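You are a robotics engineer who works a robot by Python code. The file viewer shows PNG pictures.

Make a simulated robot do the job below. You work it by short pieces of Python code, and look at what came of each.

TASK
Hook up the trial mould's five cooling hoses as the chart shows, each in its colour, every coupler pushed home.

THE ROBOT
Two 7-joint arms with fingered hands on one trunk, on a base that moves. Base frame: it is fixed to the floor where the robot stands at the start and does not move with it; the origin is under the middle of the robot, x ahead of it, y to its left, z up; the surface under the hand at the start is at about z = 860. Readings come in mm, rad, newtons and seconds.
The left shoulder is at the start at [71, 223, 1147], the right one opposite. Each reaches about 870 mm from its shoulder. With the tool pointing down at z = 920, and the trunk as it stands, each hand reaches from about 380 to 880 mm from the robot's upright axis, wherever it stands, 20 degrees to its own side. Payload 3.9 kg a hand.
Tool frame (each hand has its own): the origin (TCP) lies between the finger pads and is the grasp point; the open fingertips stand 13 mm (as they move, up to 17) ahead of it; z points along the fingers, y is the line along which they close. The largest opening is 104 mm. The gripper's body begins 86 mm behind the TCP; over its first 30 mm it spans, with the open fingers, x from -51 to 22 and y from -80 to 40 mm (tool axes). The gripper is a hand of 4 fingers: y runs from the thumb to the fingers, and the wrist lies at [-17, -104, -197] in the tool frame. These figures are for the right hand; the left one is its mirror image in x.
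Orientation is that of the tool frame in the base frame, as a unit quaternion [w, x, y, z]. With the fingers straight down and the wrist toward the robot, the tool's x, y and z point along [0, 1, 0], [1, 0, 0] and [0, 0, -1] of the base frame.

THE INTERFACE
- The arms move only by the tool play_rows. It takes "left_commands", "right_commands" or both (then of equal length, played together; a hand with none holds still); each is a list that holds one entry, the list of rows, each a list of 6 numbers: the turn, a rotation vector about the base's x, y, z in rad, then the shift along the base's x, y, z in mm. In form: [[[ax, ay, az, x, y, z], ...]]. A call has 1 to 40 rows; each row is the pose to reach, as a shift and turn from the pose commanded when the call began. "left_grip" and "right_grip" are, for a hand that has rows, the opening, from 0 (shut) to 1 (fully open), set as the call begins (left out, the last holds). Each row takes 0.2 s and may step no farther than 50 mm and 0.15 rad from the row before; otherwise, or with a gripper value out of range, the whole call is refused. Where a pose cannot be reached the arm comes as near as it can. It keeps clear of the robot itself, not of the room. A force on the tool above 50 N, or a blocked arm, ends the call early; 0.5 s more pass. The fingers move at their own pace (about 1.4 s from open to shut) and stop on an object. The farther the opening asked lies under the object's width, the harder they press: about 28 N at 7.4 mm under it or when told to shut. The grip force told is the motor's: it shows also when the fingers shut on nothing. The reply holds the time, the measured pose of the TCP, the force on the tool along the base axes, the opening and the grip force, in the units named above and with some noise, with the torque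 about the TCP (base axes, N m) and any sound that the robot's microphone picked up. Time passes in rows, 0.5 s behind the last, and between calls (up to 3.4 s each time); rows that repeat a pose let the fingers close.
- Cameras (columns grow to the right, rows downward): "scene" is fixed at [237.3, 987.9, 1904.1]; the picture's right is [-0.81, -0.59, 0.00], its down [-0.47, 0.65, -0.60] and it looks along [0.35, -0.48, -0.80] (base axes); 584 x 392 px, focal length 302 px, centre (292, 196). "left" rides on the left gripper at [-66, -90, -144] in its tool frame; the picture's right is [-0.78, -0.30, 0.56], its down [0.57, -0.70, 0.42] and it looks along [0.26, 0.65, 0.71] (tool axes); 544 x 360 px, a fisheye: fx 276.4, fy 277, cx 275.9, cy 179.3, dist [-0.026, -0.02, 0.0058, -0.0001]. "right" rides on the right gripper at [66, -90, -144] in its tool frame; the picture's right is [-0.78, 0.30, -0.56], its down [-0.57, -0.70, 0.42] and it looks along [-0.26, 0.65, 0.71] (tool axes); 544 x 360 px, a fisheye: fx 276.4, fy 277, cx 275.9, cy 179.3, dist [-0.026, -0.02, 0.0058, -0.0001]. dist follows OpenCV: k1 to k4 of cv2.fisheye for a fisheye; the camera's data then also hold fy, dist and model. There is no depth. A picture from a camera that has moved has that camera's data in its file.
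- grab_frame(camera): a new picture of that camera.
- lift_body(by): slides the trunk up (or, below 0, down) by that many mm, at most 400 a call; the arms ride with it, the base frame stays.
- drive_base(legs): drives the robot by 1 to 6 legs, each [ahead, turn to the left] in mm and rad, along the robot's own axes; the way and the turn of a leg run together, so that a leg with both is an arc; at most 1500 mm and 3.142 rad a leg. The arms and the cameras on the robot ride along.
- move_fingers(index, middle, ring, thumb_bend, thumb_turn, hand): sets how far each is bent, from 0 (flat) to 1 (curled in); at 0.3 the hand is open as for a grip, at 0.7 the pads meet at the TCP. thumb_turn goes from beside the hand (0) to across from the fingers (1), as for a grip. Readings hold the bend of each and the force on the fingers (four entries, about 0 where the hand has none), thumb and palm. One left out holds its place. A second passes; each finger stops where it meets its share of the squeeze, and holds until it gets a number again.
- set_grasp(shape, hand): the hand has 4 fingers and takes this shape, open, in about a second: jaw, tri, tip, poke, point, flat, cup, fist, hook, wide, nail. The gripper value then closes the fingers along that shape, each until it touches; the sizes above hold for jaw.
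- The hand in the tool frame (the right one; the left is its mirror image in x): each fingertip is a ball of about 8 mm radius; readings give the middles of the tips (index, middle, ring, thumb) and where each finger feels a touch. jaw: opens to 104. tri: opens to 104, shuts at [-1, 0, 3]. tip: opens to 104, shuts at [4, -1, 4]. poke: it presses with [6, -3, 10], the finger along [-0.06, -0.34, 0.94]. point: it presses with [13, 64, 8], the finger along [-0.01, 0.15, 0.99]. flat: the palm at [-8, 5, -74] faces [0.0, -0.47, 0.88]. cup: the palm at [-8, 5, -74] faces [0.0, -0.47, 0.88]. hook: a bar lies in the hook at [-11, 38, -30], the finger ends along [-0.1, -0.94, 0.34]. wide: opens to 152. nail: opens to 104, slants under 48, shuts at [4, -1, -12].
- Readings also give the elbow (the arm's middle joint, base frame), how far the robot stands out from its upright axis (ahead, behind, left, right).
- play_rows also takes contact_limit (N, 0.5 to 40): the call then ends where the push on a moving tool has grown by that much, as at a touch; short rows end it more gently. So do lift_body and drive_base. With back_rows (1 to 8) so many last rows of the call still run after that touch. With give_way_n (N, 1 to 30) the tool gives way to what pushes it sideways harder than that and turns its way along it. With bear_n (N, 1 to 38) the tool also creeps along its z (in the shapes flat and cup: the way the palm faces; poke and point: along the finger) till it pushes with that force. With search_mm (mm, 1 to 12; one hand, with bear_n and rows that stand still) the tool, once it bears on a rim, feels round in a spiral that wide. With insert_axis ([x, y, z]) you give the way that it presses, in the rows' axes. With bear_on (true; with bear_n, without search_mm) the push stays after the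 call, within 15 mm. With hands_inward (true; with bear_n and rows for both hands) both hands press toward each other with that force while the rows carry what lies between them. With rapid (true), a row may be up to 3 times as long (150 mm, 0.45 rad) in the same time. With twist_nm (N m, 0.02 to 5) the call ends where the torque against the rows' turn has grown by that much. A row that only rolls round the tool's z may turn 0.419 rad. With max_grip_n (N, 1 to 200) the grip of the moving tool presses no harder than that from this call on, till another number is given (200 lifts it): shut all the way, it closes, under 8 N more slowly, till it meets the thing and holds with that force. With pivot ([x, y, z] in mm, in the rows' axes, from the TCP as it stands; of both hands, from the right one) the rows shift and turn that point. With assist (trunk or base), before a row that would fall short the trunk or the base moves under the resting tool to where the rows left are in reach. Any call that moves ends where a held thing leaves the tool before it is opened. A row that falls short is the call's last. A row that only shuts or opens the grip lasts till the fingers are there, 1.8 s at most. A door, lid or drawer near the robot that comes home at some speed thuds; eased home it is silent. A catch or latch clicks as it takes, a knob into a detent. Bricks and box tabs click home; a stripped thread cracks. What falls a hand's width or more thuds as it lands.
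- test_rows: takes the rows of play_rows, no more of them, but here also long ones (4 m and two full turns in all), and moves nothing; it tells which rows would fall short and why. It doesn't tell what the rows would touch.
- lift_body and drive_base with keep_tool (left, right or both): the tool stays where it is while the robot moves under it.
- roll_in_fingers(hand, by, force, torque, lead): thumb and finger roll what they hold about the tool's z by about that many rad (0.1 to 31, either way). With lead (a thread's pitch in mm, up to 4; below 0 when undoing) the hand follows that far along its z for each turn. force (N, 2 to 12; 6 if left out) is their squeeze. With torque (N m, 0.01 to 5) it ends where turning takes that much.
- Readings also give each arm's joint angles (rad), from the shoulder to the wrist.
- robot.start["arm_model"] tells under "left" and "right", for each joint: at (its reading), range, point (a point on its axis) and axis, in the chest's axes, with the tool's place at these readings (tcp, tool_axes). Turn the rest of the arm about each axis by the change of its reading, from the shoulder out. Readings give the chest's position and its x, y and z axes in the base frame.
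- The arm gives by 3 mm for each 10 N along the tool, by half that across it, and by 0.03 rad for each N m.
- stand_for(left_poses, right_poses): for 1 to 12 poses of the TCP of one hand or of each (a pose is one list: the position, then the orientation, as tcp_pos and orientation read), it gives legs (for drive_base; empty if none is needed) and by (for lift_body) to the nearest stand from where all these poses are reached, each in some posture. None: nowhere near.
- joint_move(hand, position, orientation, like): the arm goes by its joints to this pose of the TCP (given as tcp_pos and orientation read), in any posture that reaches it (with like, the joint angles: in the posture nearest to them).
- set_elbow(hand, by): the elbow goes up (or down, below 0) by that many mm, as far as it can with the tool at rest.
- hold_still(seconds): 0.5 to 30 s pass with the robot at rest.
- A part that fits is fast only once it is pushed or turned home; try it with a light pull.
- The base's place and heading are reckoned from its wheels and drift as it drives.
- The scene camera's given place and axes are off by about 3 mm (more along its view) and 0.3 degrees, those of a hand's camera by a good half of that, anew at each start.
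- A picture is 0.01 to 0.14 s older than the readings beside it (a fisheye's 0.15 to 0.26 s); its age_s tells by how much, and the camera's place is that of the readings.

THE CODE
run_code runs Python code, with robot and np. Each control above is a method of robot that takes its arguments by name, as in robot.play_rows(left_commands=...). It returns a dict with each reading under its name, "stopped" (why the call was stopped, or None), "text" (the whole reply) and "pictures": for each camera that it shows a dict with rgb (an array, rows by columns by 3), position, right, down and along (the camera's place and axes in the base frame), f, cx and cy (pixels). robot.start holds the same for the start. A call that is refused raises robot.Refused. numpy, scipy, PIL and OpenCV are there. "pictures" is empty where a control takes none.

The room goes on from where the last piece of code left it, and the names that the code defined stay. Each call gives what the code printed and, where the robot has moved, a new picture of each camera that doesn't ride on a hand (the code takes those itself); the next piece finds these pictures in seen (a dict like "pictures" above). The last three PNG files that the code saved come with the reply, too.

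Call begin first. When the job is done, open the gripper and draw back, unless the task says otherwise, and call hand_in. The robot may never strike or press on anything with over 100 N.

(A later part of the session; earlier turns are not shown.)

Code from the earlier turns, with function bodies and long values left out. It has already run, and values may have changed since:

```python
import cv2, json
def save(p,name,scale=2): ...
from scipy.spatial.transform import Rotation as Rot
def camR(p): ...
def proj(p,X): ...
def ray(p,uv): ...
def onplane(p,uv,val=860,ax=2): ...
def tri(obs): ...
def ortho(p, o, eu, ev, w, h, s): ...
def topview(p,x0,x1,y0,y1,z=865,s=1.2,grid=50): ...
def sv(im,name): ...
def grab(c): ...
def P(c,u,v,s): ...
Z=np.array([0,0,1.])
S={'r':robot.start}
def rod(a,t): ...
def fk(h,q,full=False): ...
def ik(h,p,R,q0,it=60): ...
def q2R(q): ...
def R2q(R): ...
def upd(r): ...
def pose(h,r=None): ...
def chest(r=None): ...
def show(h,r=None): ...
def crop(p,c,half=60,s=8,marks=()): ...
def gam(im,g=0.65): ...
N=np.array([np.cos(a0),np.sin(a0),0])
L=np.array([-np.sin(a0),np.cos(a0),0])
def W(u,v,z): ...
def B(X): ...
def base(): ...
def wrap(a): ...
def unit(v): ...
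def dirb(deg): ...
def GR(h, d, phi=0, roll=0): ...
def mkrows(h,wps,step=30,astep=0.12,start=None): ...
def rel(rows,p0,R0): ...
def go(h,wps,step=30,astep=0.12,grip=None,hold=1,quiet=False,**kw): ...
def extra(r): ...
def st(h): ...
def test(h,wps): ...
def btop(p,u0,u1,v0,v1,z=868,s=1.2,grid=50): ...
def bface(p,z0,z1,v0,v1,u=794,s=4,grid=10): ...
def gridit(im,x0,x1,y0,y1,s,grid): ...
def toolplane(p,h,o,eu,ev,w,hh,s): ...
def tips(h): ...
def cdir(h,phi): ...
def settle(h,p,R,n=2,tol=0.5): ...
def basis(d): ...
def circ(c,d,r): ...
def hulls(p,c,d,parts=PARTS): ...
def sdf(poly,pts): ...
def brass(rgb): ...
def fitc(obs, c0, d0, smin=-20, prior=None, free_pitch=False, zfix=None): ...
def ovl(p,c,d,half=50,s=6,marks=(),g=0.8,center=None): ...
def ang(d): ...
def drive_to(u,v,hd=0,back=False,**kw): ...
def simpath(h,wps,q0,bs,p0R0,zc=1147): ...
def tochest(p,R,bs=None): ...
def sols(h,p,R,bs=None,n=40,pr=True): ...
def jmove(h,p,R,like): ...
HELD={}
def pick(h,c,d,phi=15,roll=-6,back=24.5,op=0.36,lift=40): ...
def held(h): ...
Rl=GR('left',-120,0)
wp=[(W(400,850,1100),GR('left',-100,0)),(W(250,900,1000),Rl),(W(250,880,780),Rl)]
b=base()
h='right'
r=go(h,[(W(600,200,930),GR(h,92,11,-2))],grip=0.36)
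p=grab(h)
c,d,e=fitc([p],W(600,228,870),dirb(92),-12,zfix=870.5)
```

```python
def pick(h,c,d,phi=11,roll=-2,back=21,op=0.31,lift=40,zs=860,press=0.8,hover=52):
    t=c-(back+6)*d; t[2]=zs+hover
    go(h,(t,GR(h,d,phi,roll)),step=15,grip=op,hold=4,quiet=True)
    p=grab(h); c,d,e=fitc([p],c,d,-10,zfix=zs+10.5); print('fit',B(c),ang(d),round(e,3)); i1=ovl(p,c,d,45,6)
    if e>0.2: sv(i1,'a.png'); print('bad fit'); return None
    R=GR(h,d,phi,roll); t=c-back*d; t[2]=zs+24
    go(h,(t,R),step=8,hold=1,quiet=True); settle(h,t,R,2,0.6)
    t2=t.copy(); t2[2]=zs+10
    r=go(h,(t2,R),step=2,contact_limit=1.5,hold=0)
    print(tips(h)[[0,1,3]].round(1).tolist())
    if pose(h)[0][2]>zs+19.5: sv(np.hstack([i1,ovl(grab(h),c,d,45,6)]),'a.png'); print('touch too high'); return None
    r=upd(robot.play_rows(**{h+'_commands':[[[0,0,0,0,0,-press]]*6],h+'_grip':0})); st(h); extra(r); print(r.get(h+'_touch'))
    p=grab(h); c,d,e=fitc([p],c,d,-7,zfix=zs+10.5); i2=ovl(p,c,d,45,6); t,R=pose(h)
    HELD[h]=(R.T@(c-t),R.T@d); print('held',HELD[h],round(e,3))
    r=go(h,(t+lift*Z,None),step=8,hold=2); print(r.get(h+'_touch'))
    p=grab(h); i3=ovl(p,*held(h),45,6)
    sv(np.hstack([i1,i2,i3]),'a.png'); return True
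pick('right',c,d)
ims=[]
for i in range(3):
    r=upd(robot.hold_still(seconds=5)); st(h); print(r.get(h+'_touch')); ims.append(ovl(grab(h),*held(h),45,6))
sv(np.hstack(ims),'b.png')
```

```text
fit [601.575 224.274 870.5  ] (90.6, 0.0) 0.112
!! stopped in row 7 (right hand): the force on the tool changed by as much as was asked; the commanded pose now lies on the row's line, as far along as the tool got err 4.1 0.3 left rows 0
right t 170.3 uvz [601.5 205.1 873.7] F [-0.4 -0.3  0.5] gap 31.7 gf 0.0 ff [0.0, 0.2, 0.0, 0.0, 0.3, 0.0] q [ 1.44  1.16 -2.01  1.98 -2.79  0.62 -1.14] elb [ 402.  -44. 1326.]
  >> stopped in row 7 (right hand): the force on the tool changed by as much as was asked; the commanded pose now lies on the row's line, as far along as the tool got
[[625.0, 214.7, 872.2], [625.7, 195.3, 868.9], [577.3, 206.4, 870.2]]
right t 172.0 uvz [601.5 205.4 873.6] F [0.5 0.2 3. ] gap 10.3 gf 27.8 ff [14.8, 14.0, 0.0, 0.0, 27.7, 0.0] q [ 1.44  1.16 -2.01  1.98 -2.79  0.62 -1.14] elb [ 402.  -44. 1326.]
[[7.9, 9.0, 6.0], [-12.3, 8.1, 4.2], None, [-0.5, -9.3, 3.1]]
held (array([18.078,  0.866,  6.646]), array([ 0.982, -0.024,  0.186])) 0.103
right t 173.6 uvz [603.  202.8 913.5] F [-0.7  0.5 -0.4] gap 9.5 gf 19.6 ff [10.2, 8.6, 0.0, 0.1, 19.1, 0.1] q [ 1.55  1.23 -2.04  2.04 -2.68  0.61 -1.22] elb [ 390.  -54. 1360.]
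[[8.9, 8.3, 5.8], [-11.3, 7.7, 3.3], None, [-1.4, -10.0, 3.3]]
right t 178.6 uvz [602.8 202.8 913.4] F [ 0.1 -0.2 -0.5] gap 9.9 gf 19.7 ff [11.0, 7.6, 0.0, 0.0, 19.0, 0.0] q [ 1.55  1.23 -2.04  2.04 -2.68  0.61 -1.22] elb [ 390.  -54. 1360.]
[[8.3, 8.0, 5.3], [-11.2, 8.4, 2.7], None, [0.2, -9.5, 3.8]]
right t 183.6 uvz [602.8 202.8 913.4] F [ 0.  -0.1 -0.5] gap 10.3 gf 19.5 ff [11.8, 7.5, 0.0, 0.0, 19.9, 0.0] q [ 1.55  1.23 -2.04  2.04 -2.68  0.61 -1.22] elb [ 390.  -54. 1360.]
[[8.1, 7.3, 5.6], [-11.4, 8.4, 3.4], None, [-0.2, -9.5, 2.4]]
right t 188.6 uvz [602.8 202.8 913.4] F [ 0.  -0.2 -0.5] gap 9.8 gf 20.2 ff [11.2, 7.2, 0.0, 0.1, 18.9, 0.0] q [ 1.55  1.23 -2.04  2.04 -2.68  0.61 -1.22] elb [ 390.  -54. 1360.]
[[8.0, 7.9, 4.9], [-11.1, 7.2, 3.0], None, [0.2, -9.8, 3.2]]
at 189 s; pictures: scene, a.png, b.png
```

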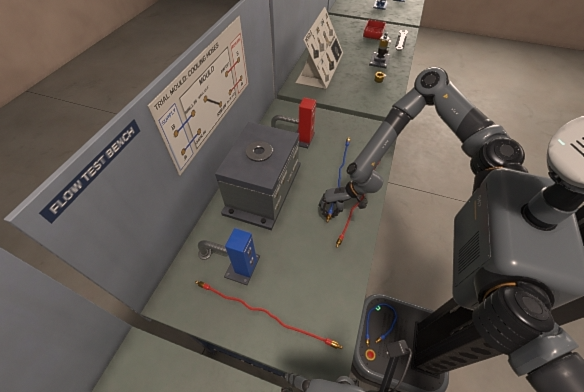

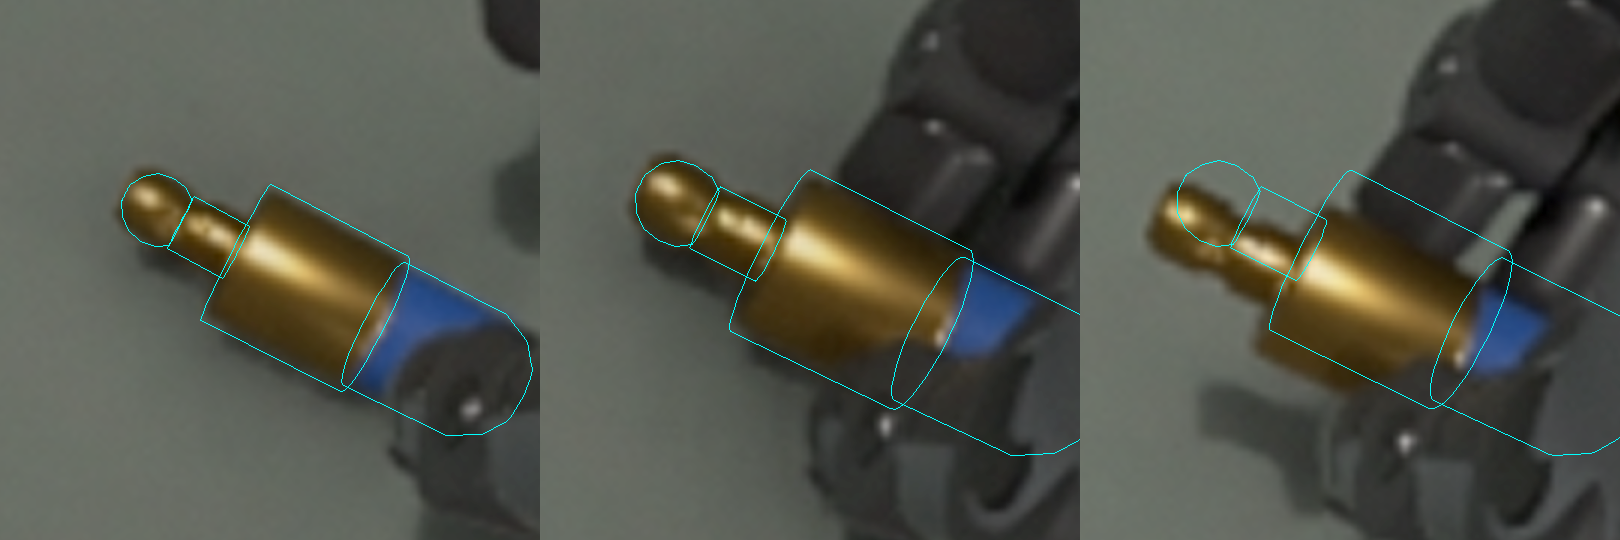

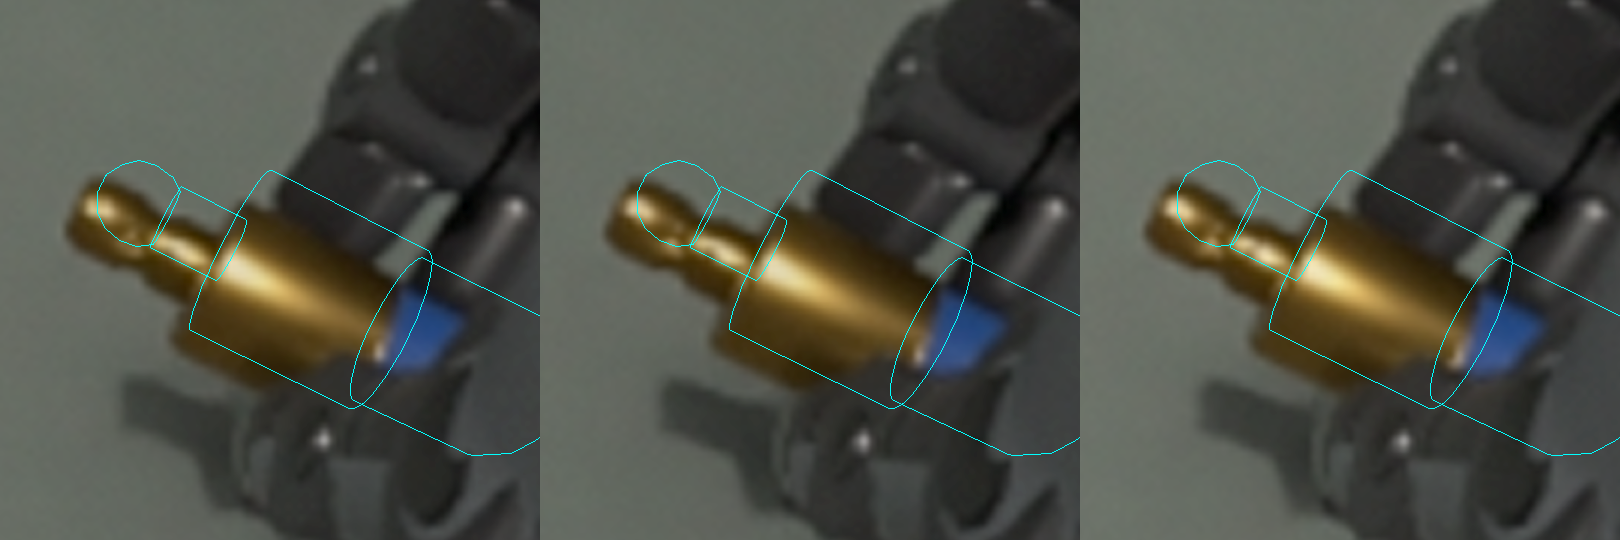

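```python
r=go('right',(W(620,280,935),GR('right',80,11,-2)),step=12)
wp=[(W(560,640,1150),GR('left',-80,15)),(W(590,520,980),GR('left',-100,20))]
test('left',wp)
r=go('left',wp,grip=0.3,hold=3)
def refit(h,pics,smin=-7):
    c,d=held(h); c,d,e=fitc(pics,c,d,smin,free_pitch=True); t,R=pose(h); new=(R.T@(c-t),R.T@d)
    print('held',new,round(e,3),'world',B(c),ang(d)); return new,c,d
pr=grab('right');pl=grab('left')
new,c,d=refit('right',[pr,pl])
sv(np.hstack([ovl(pr,c,d,45,6),ovl(pl,c,d,27,10)]),'a.png'); save(pl,'b.png')
```

```text
right t 190.7 uvz [618.7 281.6 936.5] F [ 0.4  0.2 -0.4] gap 9.8 gf 19.8 ff [11.2, 7.1, 0.0, 0.0, 18.9, 0.0] q [ 1.57  0.99 -1.9   1.98 -2.49  0.91 -1.1 ] elb [ 434.    3. 1355.]
every row is in reach
left fingertips at the last pose, as now bent (base frame): [[468.0, 666.0, 982.0], [466.0, 687.0, 973.0], [395.0, 716.0, 1021.0], [348.0, 663.0, 979.0]]
left t 194.6 uvz [589.5 518.1 981. ] F [ 0.1 -0.1 -0.4] gap 29.7 gf 0.1 ff [0.1, 0.0, 0.1, 0.1, 0.0, 0.0] q [ 1.37  1.47 -1.75  2.05 -2.05  0.38 -2.  ] elb [ 329.  846. 1354.]
held (array([19.065,  1.535,  7.954]), array([0.973, 0.003, 0.23 ])) 0.104 world [624.139 301.407 932.233] (79.5, -2.4)
at 195 s; pictures: scene, a.png, b.png
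```

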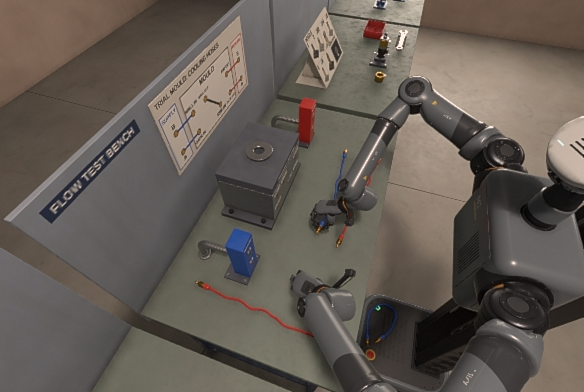

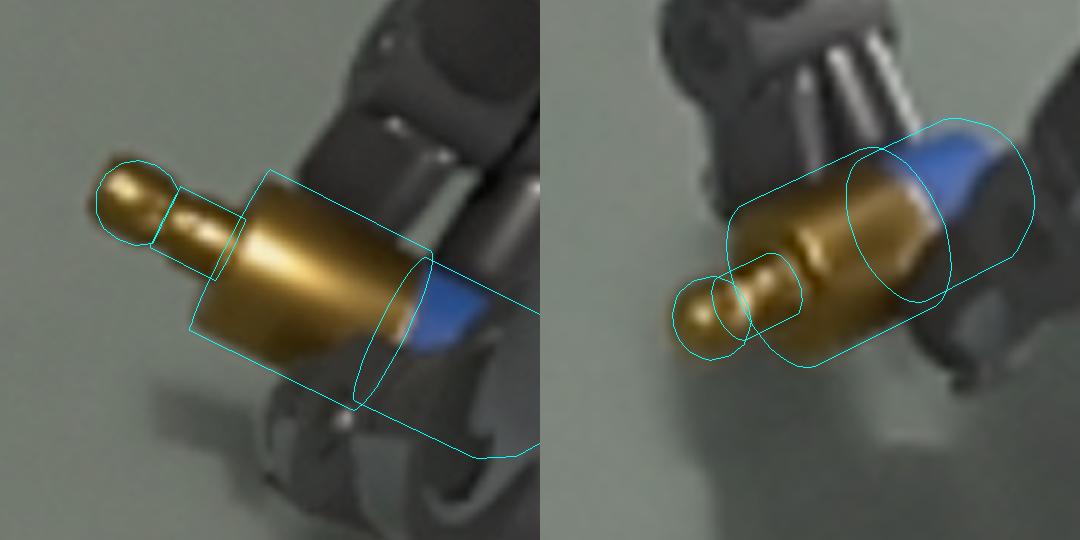

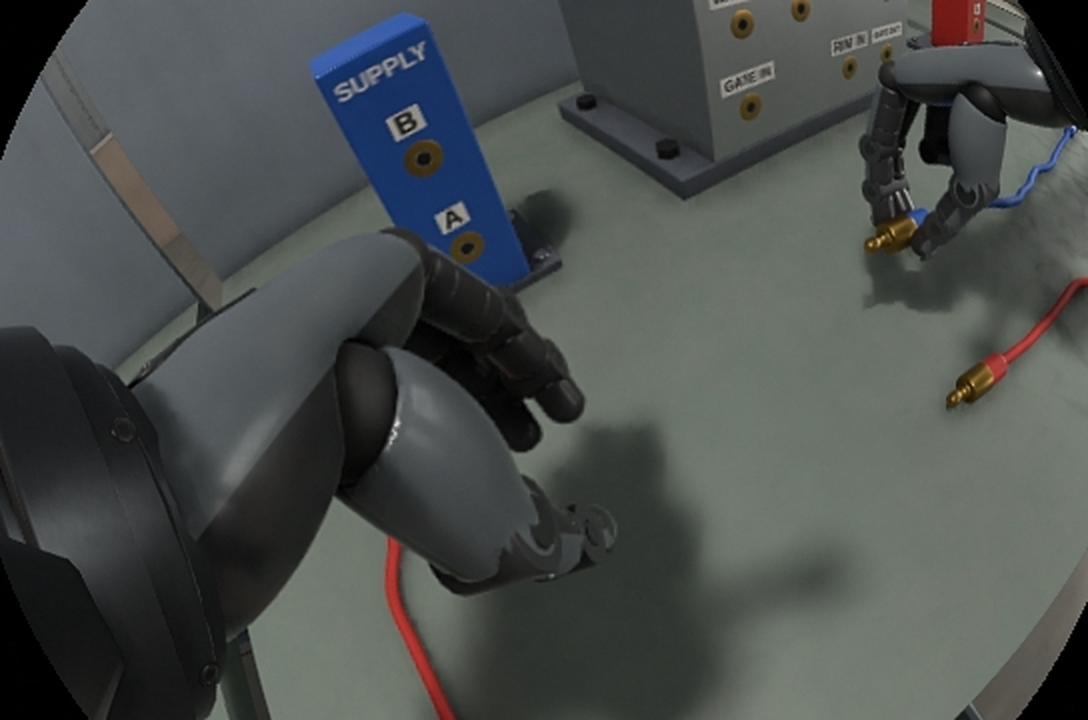

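```python
def camtool(h):
    r=robot.grab_frame(camera=h); p=r['pictures'][h]; t,R=pose(h)
    print(h,(R.T@(p['position']-t)).round(2),(camR(p)@R).round(4).tolist(),p['age_s'],[k for k in r.keys()][:8]); return p
for i in range(2): camtool('right')
camtool('left')
PORT={'SA':W(802,502,922),'SB':W(802,502,998),'GI':W(802,249,922),'WI':W(802,249,998),'WO':W(802,179,998),'RI':W(802,109,922),'GO':W(802,39,922),'RO':W(802,39,998),'RA':W(802,-214,922),'RB':W(802,-214,998)}
def findport(p,X,half=22,s=5):
    # centre of the brass ring on the face plane near X; returns pixel
    b=B(X); im=ortho(p,W(b[0],b[1]+half,b[2]+half),-L,-Z,2*half,2*half,s); m=brass(im)
    f=im.astype(float); m=np.clip(((f[...,0]-f[...,2])/(f.sum(-1)+40)-0.03)/0.12,0,1)*np.clip((0.36-(f[...,0]-f[...,1])/(f[...,0]+f[...,1]+20))/0.1,0,1)
    yy,xx=np.mgrid[-14*s:14*s+1,-14*s:14*s+1]/s; rr=np.hypot(xx,yy)
    k=((rr<11)&(rr>5)).astype(np.float32); k2=((rr>12)&(rr<14)).astype(np.float32); k3=(rr<3.5).astype(np.float32); K=k/k.sum()-0.7*k2/k2.sum()-0.3*k3/k3.sum()
    sc=cv2.filter2D(m.astype(np.float32),-1,K,borderType=cv2.BORDER_CONSTANT); j,i=np.unravel_index(sc.argmax(),sc.shape)
    Y=W(b[0],b[1]+half-i/s,b[2]+half-j/s); im=gam(im).copy(); cv2.circle(im,(i,j),int(11.5*s),(0,255,255),1); cv2.drawMarker(im,(i,j),(0,255,0),cv2.MARKER_CROSS,8,1)
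    return proj(p,Y),Y,float(sc.max()),im
ims=[]
for n in ['SA','SB','GI','WI','WO']:
    ob=[];row=[]
    for p in [pr,pl]:
        uv,Y,sc,im=findport(p,PORT[n]); print(n,B(Y),round(sc,2)); row.append(im)
        if sc>0.4: ob.append((p,uv))
    if len(ob)>1: X,e=tri(ob); print('   tri',B(X),np.round(e,1))
    ims.append(np.vstack(row))
sv(np.hstack(ims),'a.png'); save(pr,'b.png')
```

```text
right [  67.02  -89.1  -144.59] [[-0.7764, 0.296, -0.5564], [-0.5727, -0.7, 0.4267], [-0.2631, 0.6499, 0.713]] 0.216 ['stopped', 'text', 'taken', 'pictures']
right [  67.02  -89.1  -144.59] [[-0.7764, 0.296, -0.5564], [-0.5727, -0.7, 0.4267], [-0.2631, 0.6499, 0.713]] 0.216 ['stopped', 'text', 'taken', 'pictures']
left [ -63.89  -90.57 -145.41] [[-0.7764, -0.2955, 0.5568], [0.572, -0.7012, 0.4256], [0.2647, 0.6489, 0.7134]] 0.199 ['stopped', 'text', 'taken', 'pictures']
SA [802.  494.2 923.4] 0.91
SA [802.  496.6 924.2] 0.91
   tri [805.705 496.289 921.349] [0.2 0.2]
SB [ 802.  524. 1020.] 0.0
SB [802.  496.2 998.2] 0.94
GI [802.  242.  923.4] 0.74
GI [802.  243.4 923.2] 0.55
   tri [804.562 241.096 921.609] [0.2 0.2]
WI [802.  241.8 997.4] 0.74
WI [802.  243.2 997.6] 0.6
   tri [804.448 240.945 996.518] [0.1 0.1]
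WO [802.  172.4 997.6] 0.71
WO [802.  173.8 996.4] 0.56
   tri [804.368 171.051 996.054] [0.7 0.7]
at 195 s; pictures: a.png, b.png
```

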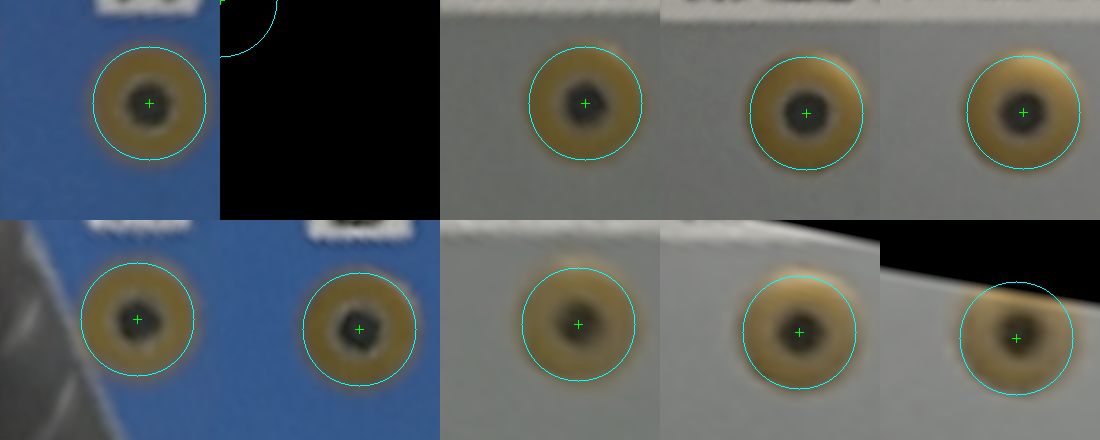

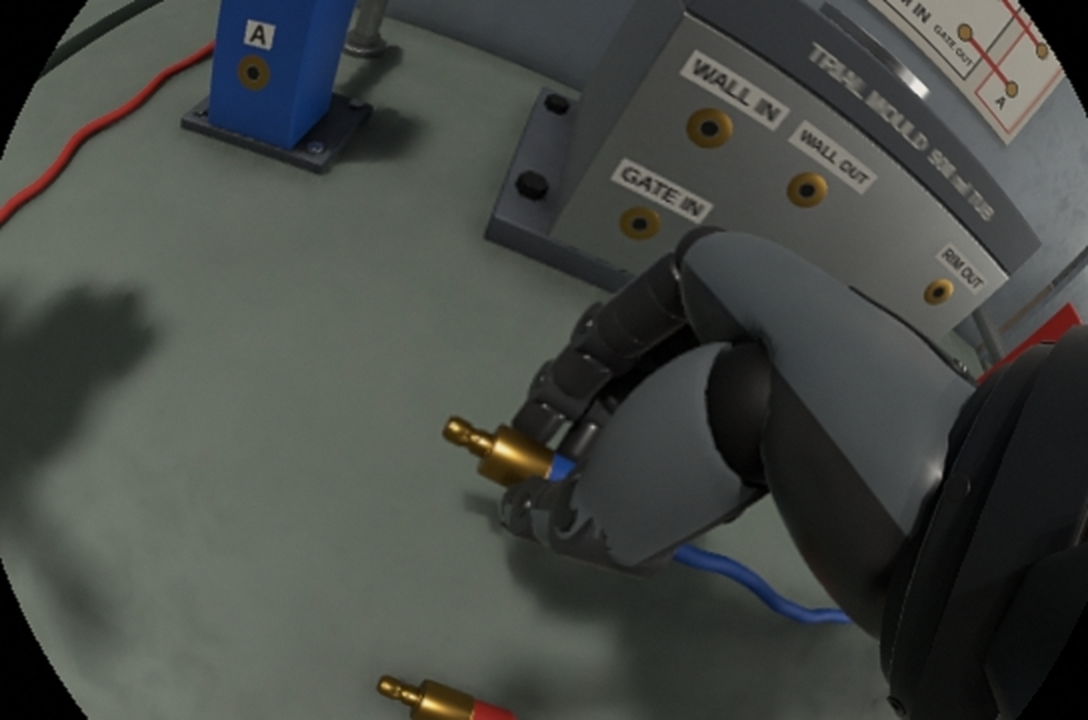

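```python
sv(np.hstack([bface(pl,850,1120,430,570,805,3.5,20),bface(pr,850,1120,0,330,805,3.5,20)]),'a.png')
def setports(X,name):
    nom={'SA':(360,921.5),'SB':(360,996.5),'GI':(105,921.5),'WI':(105,996.5),'WO':(35,996.5),'RI':(-35,921.5),'GO':(-105,921.5),'RO':(-105,996.5),'RA':(-360,921.5),'RB':(-360,996.5)}
    b=B(X); global UF,VC; UF=b[0]; VC=b[1]-nom[name][0]
    for k,(v,z) in nom.items(): PORT[k]=W(UF,VC+v,z)
setports(W(805,496.3,921.5),'SA')
```

```text
at 195 s; pictures: a.png
```

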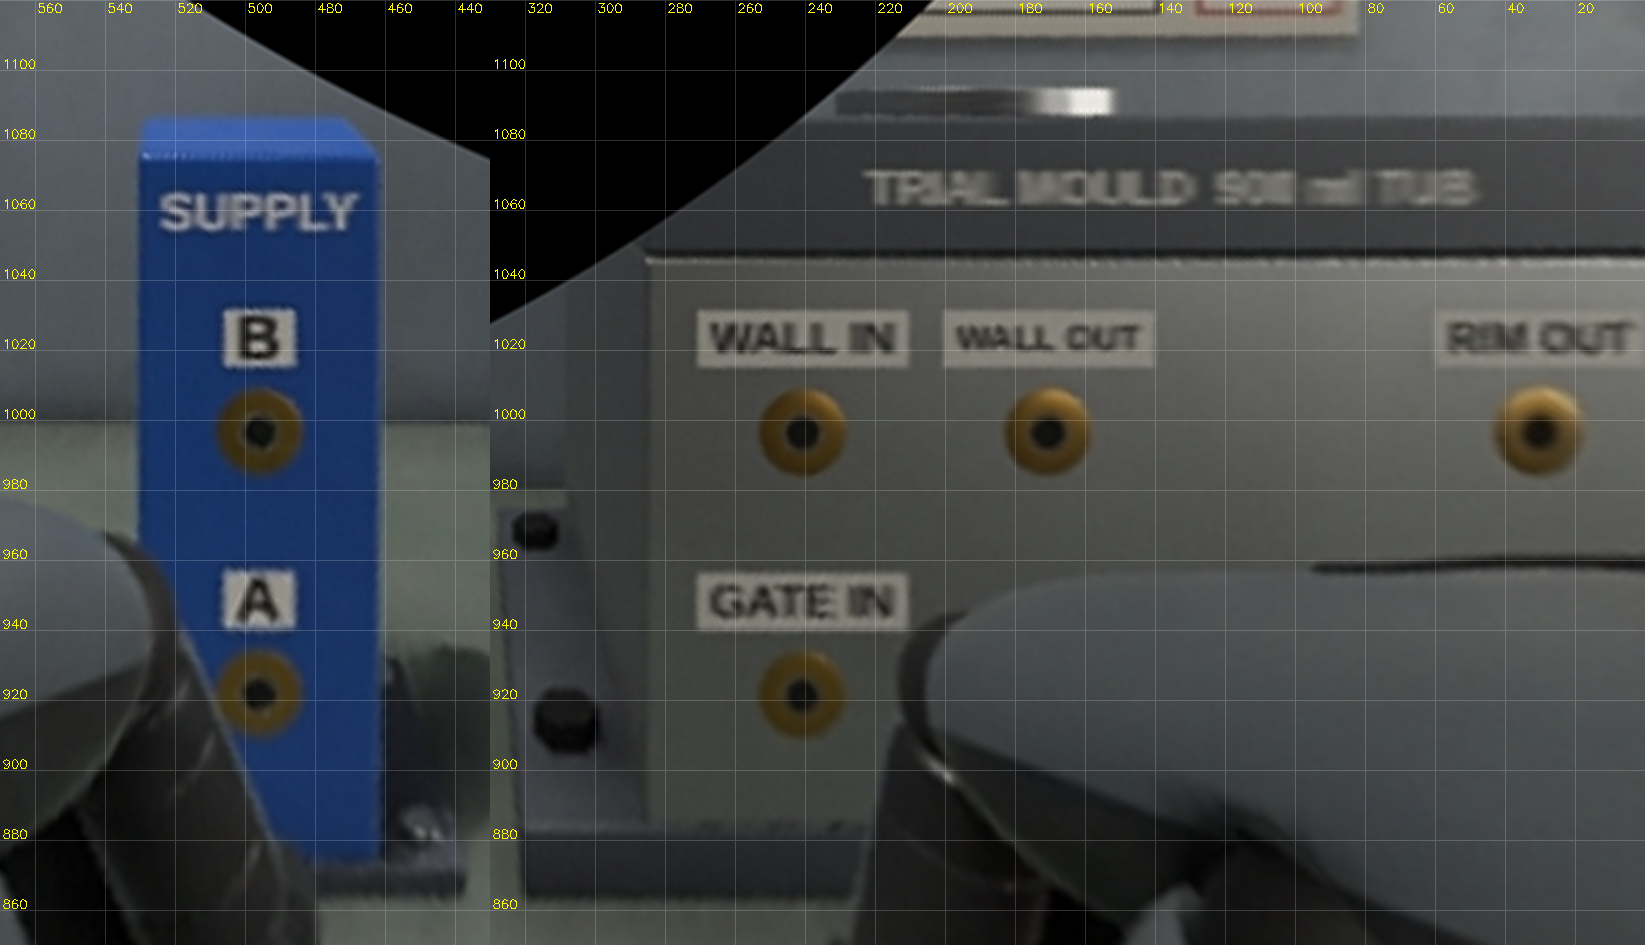

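```python
def handspheres(h):
    cr=np.array([-0.78,0.30,-0.56]);cd=np.array([-0.57,-0.70,0.42]);ca=np.array([-0.26,0.65,0.71]);c0=np.array([66,-90,-144.])
    sp=[('cam',c0+a*cr+b*cd+c*ca,1) for a in(-17,0,17) for b in(-17,0,17) for c in(2,-12,-27)]
    fl=np.array([-17,-71,-153.]); hc=c0-12*ca
    sp+=[('boom',fl+(hc-fl)*s,10) for s in np.linspace(0.4,1,6)]
    sp+=[('flange',fl,44),('flange',np.array([-17,-55,-131.]),42),('wrist',np.array([-17,-104,-197.]),70)]
    sp+=[('index',np.array(x,float),10) for x in[(8,17,4),(9,28,-12),(11,42,-35),(12,38,-65)]]
    sp+=[('mid',np.array(x,float),10) for x in[(-11,16,4),(-11,28,-12),(-11,45,-35)]]
    sp+=[('ring',np.array(x,float),11) for x in[(-33,15,-22),(-35,35,-45)]]
    sp+=[('thumb',np.array(x,float),r_) for x,r_ in[((0,-18,3),10),((0,-35,-15),11),((2,-35,-50),19),((3,-25,-80),19)]]
    if h=='left': sp=[(n,x*np.array([-1,1,1]),r_) for n,x,r_ in sp]
    return sp
def clear(h,t,R,plugged=()):
    boxes={'mould':([UF,VC-150,860],[UF+220,VC+150,1086]),'sup':([UF,VC+326,860],[UF+60,VC+394,1075]),'ret':([UF,VC-394,860],[UF+60,VC-326,1075])}
    for k in plugged: b=B(PORT[k]); boxes[k]=([UF-70,b[1]-10,b[2]-10],[UF,b[1]+10,b[2]+10])
    out={}
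    for n,x,r_ in handspheres(h):
        X=B(t+R@x)
        for k,(lo,hi) in boxes.items():
            dd=np.maximum(np.array(lo)-X,X-np.array(hi)); dist=(np.linalg.norm(np.maximum(dd,0)) if dd.max()>0 else dd.max())-r_
            if dist<out.get(n,(999,))[0]: out[n]=(round(float(dist)),k)
    return {k:v for k,v in out.items() if v[0]<30}
def inspose(h,X,gap,roll,d=None):
    # tool pose that puts the held coupler's shoulder gap mm before the port X, axis along d
    d=N if d is None else d; ct,dt=HELD[h]
    R=GR(h,d,np.degrees(np.arcsin(dt[2])),roll); a=np.cross(R@dt,d); R=Rot.from_rotvec(a/np.linalg.norm(a)*np.arcsin(np.linalg.norm(a)) if np.linalg.norm(a)>1e-9 else np.zeros(3)).as_matrix()@R
    return X-gap*d-R@ct,R
HELD['right']=new
for roll in [-10,0,10,20,30,40]:
    t,R=inspose('right',PORT['SA'],0,roll); print(roll,clear('right',t,R))
    o=sols('right',t,R,(104,374,20,1200),n=8,pr=False); print([(x[0].round(2).tolist(),round(x[1],2)) for x in o[:1]])
```

```text
-10 {'index': (2, 'sup'), 'mid': (20, 'sup'), 'thumb': (10, 'sup')}
[([1.47, -0.04, -1.69, 0.36, 1.25, -1.86, 2.63], np.float64(0.15))]
0 {'flange': (29, 'sup'), 'index': (2, 'sup'), 'mid': (20, 'sup'), 'thumb': (10, 'sup')}
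[([1.59, 0.22, -1.77, 0.42, -1.7, 1.71, -0.66], np.float64(0.29))]
10 {'cam': (27, 'sup'), 'boom': (28, 'sup'), 'flange': (25, 'sup'), 'index': (2, 'sup'), 'mid': (20, 'sup'), 'thumb': (10, 'sup')}
[([1.6, 0.42, -1.75, 0.71, -1.61, 1.59, -0.54], np.float64(0.42))]
20 {'cam': (20, 'sup'), 'boom': (23, 'sup'), 'flange': (25, 'sup'), 'index': (2, 'sup'), 'mid': (20, 'sup'), 'thumb': (10, 'sup')}
[([1.58, 0.58, -1.69, 0.9, -1.58, 1.46, -0.48], np.float64(0.55))]
30 {'cam': (22, 'sup'), 'boom': (25, 'sup'), 'flange': (25, 'sup'), 'index': (2, 'sup'), 'mid': (20, 'sup'), 'thumb': (10, 'sup')}
[([1.07, 0.6, -0.98, 1.41, 0.98, -1.71, 2.94], np.float64(0.07))]
40 {'cam': (22, 'sup'), 'boom': (22, 'sup'), 'flange': (25, 'sup'), 'index': (2, 'sup'), 'mid': (20, 'sup'), 'thumb': (10, 'sup')}
[([1.43, 0.84, -1.51, 1.16, -1.56, 1.2, -0.45], np.float64(0.81))]
at 195 s; pictures: none, as the robot has not moved
```

```python
r=go('left',[(W(580,620,1180),GR('left',-80,15))])
r=upd(robot.lift_body(by=-90,keep_tool='both')); extra(r); st('right')
r=drive_to(*B([*base()[:2],0])[:2],20,contact_limit=10); st('right')
p=camtool('right'); sv(ovl(p,*held('right'),45,6),'a.png')
t,R=inspose('right',PORT['SA'],60,25)
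wp=[(W(650,480,930),GR('right',50,13,10)),(t,R)]
test('right',wp+[inspose('right',PORT['SA'],-5,25)])
```

```text
left t 196.7 uvz [ 581.8  619.4 1179.9] F [-0.  -0.7 -0.4] gap 29.7 gf 0.0 ff [0.1, 0.1, 0.1, 0.1, 0.0, 0.0] q [ 1.63  1.99 -1.52  2.22 -1.57  0.87 -2.22] elb [ 189.  869. 1399.]
right t 198.8 uvz [619.9 281.7 938.6] F [ 0.3  0.4 -0.6] gap 9.8 gf 18.9 ff [11.2, 7.1, 0.1, 0.0, 18.9, 0.0] q [ 1.77  1.15 -1.87  2.09 -2.23  0.93 -1.27] elb [ 407.  -18. 1317.]
base [100.5 374.    0. ] 19.9 None
right t 202.0 uvz [620.8 461.7 937.2] F [ 0.1  0.2 -1.4] gap 9.8 gf 19.8 ff [11.3, 7.0, 0.0, 0.0, 18.9, 0.0] q [ 1.77  1.15 -1.88  2.09 -2.23  0.93 -1.26] elb [ 521.  108. 1316.]
right [  66.84  -88.8  -144.6 ] [[-0.775, 0.297, -0.5578], [-0.5736, -0.701, 0.4237], [-0.2652, 0.6484, 0.7136]] 0.22 ['stopped', 'text', 'taken', 'pictures']
every row is in reach
right fingertips at the last pose, as now bent (base frame): [[618.0, 701.0, 918.0], [600.0, 697.0, 914.0], [571.0, 676.0, 978.0], [603.0, 724.0, 930.0]]
at 202 s; pictures: scene, a.png
```

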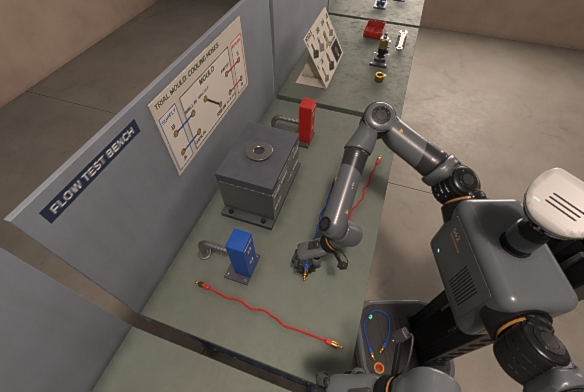

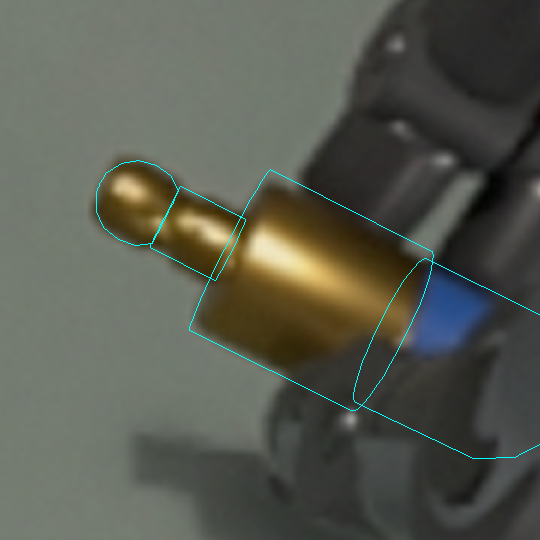

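```python
r=go('right',wp,step=12,astep=0.08,hold=3); print(r.get('right_touch'))
wl=[(W(620,740,1060),GR('left',-85,20))]
if 'every row' in test('left',wl)['text']: r=go('left',wl,hold=2)
pr=camtool('right');pl=camtool('left'); save(pr,'a.png'); save(pl,'b.png')
```

```text
right t 207.5 uvz [726.1 498.  924.1] F [-0.1 -0.1 -0.6] gap 9.4 gf 19.9 ff [10.1, 7.5, 0.0, 0.0, 17.9, 0.0] q [ 1.56  0.74 -1.63  1.27 -1.62  1.41 -0.27] elb [ 555.  206. 1245.]
[[7.9, 7.0, 4.6], [-11.5, 7.7, 2.8], None, [0.0, -11.7, 3.5]]
every row is in reach
left fingertips at the last pose, as now bent (base frame): [[395.0, 891.0, 1060.0], [388.0, 908.0, 1053.0], [346.0, 932.0, 1101.0], [349.0, 881.0, 1057.0]]
left t 209.6 uvz [ 617.1  740.6 1060.4] F [ 0.3 -0.2  0.3] gap 29.8 gf 0.1 ff [0.0, 0.0, 0.0, 0.0, 0.0, 0.0] q [ 1.54  1.44 -1.61  1.64 -1.1   0.66 -2.93] elb [ 174.  889. 1290.]
right [  66.88  -89.82 -145.05] [[-0.7771, 0.2956, -0.5556], [-0.5717, -0.7007, 0.4267], [-0.2632, 0.6493, 0.7136]] 0.204 ['stopped', 'text', 'taken', 'pictures']
left [ -65.74  -89.46 -144.73] [[-0.775, -0.2948, 0.5591], [0.5731, -0.7006, 0.4251], [0.2664, 0.6498, 0.7119]] 0.219 ['stopped', 'text', 'taken', 'pictures']
at 210 s; pictures: scene, a.png, b.png
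```

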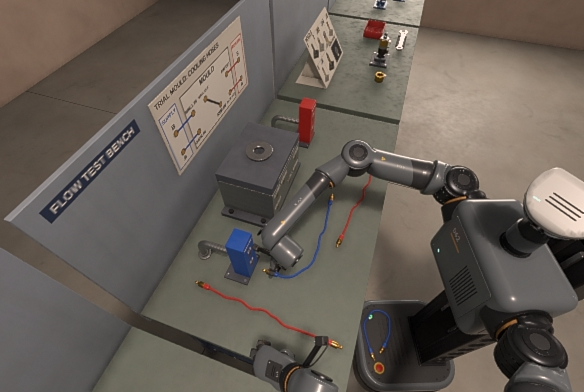

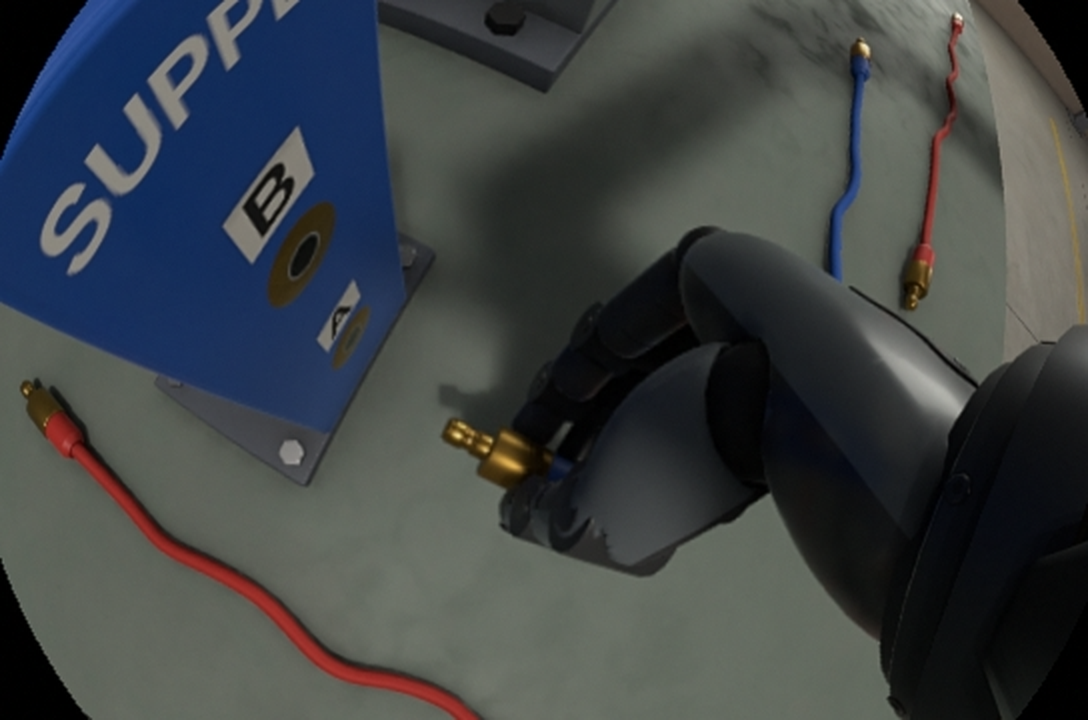

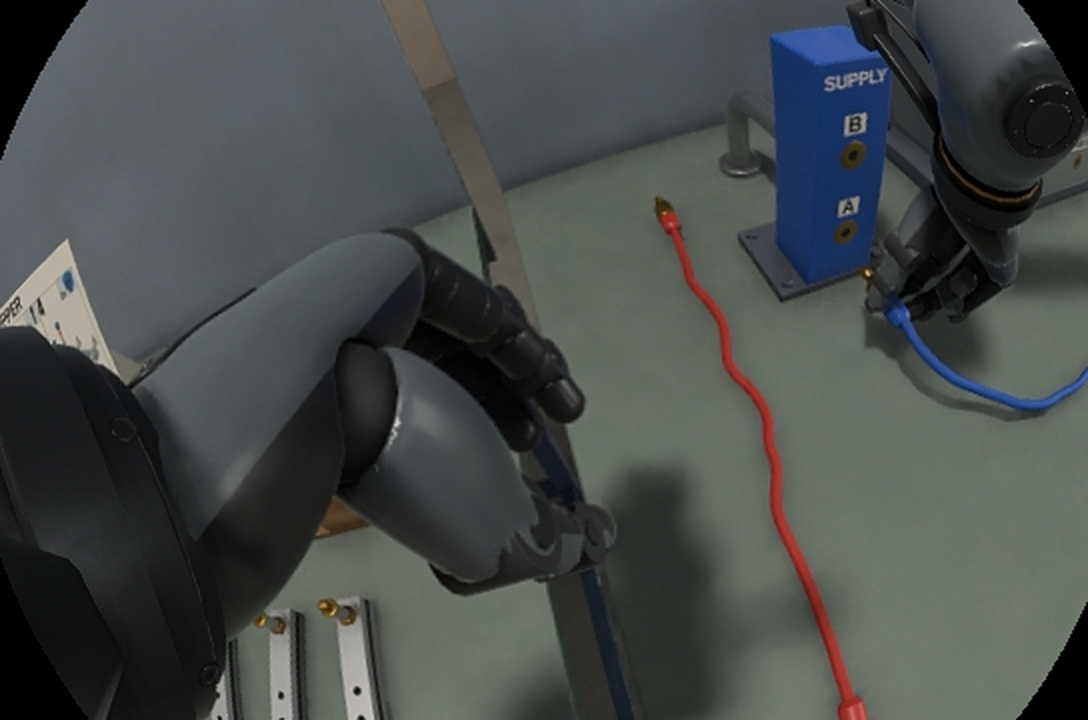

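```python
def locports(names,pics,thr=0.4,out='a.png'):
    ims=[];res={}
    for n in names:
        ob=[];row=[]
        for p in pics:
            uv,Y,sc,im=findport(p,PORT[n]); print(n,B(Y),round(sc,2)); row.append(im)
            if sc>thr: ob.append((p,uv))
        if len(ob)>1: X,e=tri(ob); print('   tri',B(X),np.round(e,1)); res[n]=X
        ims.append(np.vstack(row))
    sv(np.hstack(ims),out); return res
res=locports(['SA','SB'],[pr,pl])
def fit1(h,p,smin=-7,sy=0.7):
    # single view, with priors on depth (tool z) and pitch
    t,R=pose(h); c0,d0=held(h); v=unit(c0-p['position'])
    c,d,e=fitc([p],c0,d0,smin,free_pitch=True,prior=lambda cc,dd:np.array([(cc-c0)@v*2.0,(dd-d0)@v*60]))
    new=(R.T@(c-t),R.T@d); print('held',new,round(e,3),'world',B(c),ang(d)); return new,c,d
new,c,d=fit1('right',pr)
sv(np.hstack([ovl(pr,c,d,45,6),ovl(pl,c,d,27,10)]),'b.png')
```

```text
SA [805.  487.7 919.5] 0.5
SA [805.  490.5 922.9] 0.56
   tri [805.243 488.815 921.709] [1.1 1.1]
SB [805.  487.9 995.3] 0.87
SB [805.  489.9 997.5] 0.76
   tri [804.943 488.845 996.94 ] [0.9 0.9]
held (array([18.767,  0.708,  8.397]), array([0.974, 0.003, 0.226])) 0.104 world [745.978 498.755 920.36 ] (0.2, 0.0)
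at 210 s; pictures: a.png, b.png
```

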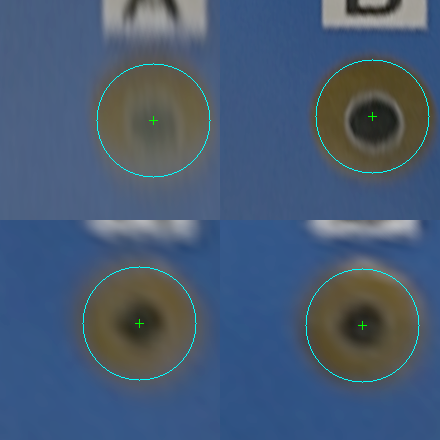

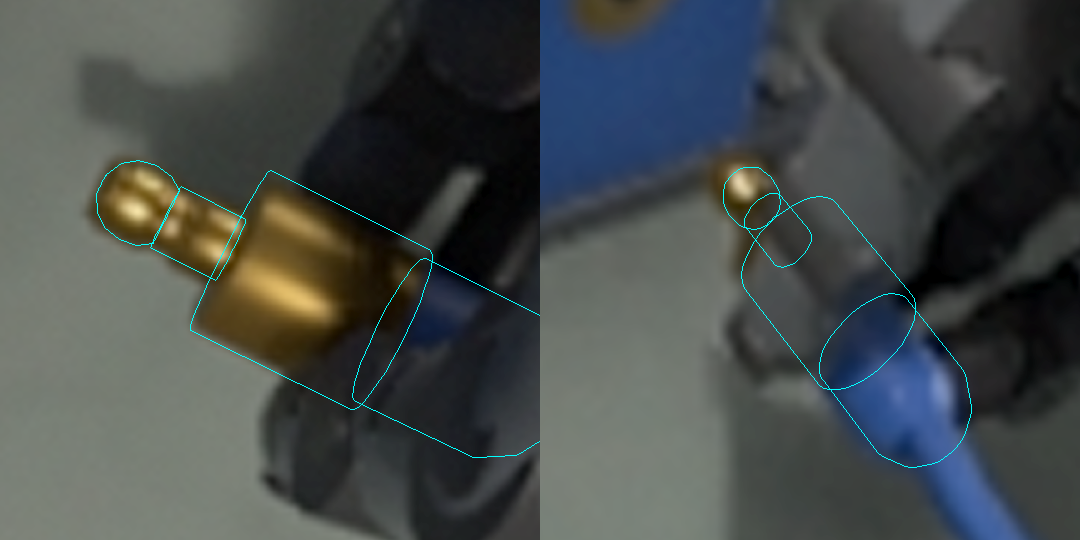

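```python
HELD['right']=new
setports(W(805,488.0,921.5),'SA')
def approach(h,name,gap,roll,dv=0,dz=0):
    t,R=inspose(h,PORT[name]+dv*L+dz*Z,gap,roll); go(h,(t,R),step=6,astep=0.06,hold=2,quiet=True,contact_limit=6); settle(h,t,R,3,0.5); st(h); c,d=held(h); print('shoulder-port',B(c-PORT[name]),ang(d))
def look(h,name,out='a.png',half=45):
    o='left' if h=='right' else 'right'; p=grab(h); q=grab(o); c,d=held(h); X=PORT[name]; dist=np.linalg.norm(q['position']-X); hh=int(round(half*200/dist)); 
    i1=ovl(p,c,d,half,720/(2*half),[X],center=X-15*N); i2=ovl(q,c,d,hh,720/(2*hh),[X],center=X-15*N)
    sv(np.hstack([i1[:718,:718],i2[:718,:718]]),out); return p,q
approach('right','SA',24,25)
pr,pl=look('right','SA')
```

```text
right t 213.4 uvz [760.9 487.7 923.5] F [ 0.6 -0.5 -0.7] gap 8.9 gf 19.5 ff [10.8, 7.8, 0.0, 0.0, 18.7, 0.0] q [ 1.53  0.72 -1.62  1.13 -1.61  1.4  -0.38] elb [ 553.  209. 1237.]
shoulder-port [-23.978   0.821  -1.893] (0.0, -0.1)
at 214 s; pictures: scene, a.png
```

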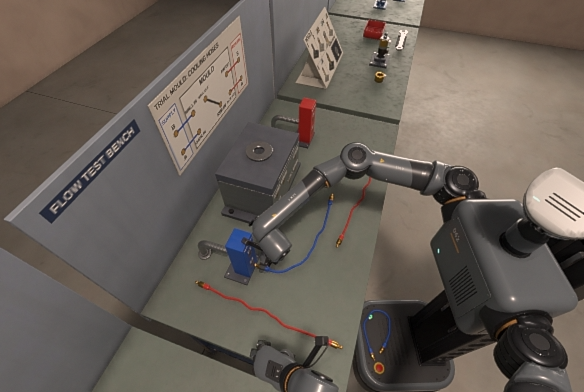

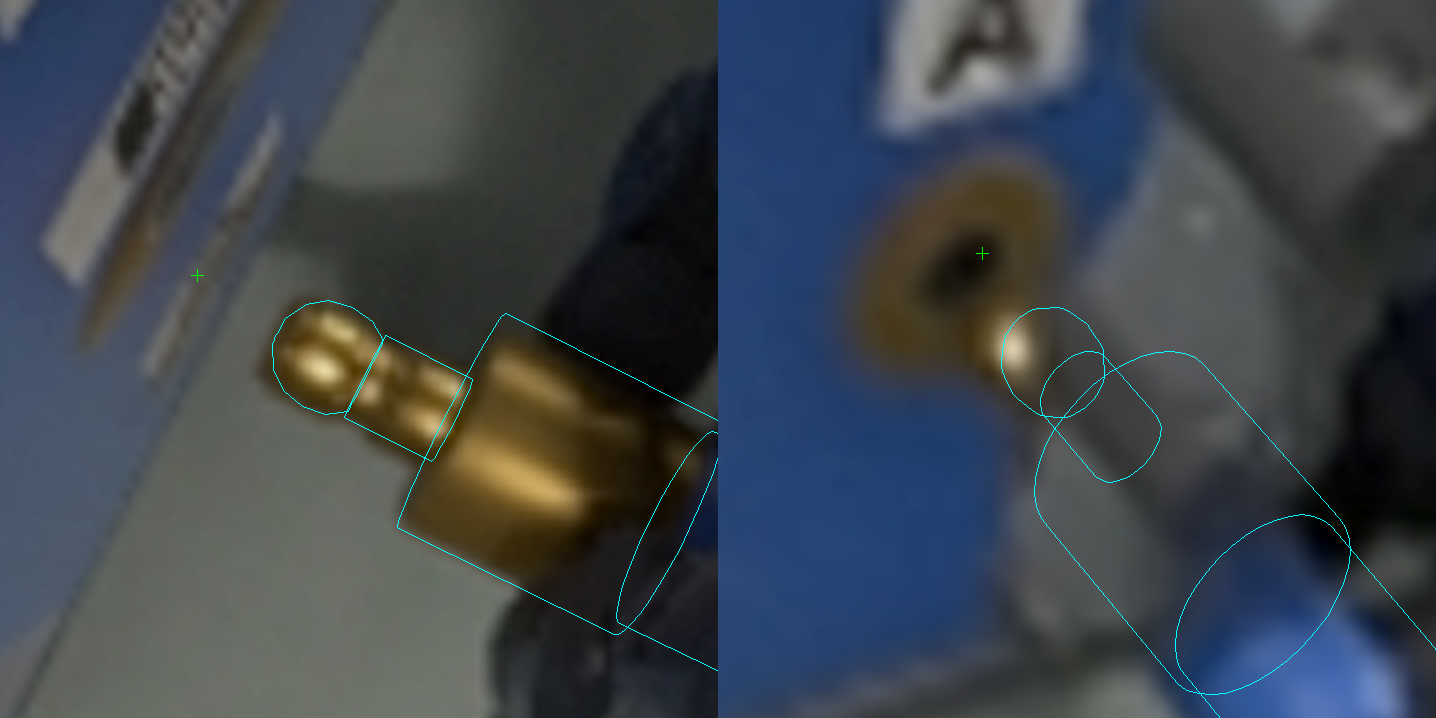

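```python
def rep(h,name):
    r=S['r']; c,d=held(h); print('stop:',r['stopped']); print('  shoulder-port',B(c-PORT[name]).round(1),ang(d),'F',B(r.get(h+'_mean force',r[h+'_ft_force'])).round(1),'T',B(r[h+'_torque']).round(2),'gap',r[h+'_finger_gap'],'gf',r[h+'_grip_force'],r[h+'_finger forces'],r.get(h+'_touch')); extra(r)
def shift(h,du=0,dv=0,dz=0,n=1,hold=0,**kw):
    v=W(du,dv,dz); rows=[[0,0,0]+[float(x) for x in v*i/n] for i in range(1,n+1)]; rows+=[rows[-1]]*hold
    return upd(robot.play_rows(**{h+'_commands':[rows]},**kw))
shift('right',2,-0.5,1.5,2,1); rep('right','SA')
shift('right',22,0,0,22,contact_limit=4); rep('right','SA')
pr,pl=look('right','SA')
```

```text
stop: None
  shoulder-port [-23.   -0.    0.7] (0.0, -0.0) F [ 0.9  0.6 -0.4] T [-0.01 -0.02  0.01] gap 8.8 gf 19.0 [11.0, 7.5, 0.1, 0.0, 18.6, 0.0] [[8.4, 8.4, 5.5], [-10.5, 6.9, 3.2], None, [-0.1, -10.2, 3.0]]
stop: stopped in row 8 (right hand): the force on the tool changed by as much as was asked; the commanded pose now lies on the row's line, as far along as the tool got
  shoulder-port [-17.5   0.4   0.6] (0.0, -0.0) F [-0.1  0.3 -0.8] T [-0.01  0.    0.04] gap 8.8 gf 26.4 [14.9, 11.3, 0.1, 0.0, 26.5, 0.1] [[8.3, 7.5, 5.7], [-11.2, 8.2, 2.3], None, [0.0, -10.1, 3.5]]
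  >> stopped in row 8 (right hand): the force on the tool changed by as much as was asked; the commanded pose now lies on the row's line, as far along as the tool got
at 216 s; pictures: scene, a.png
```

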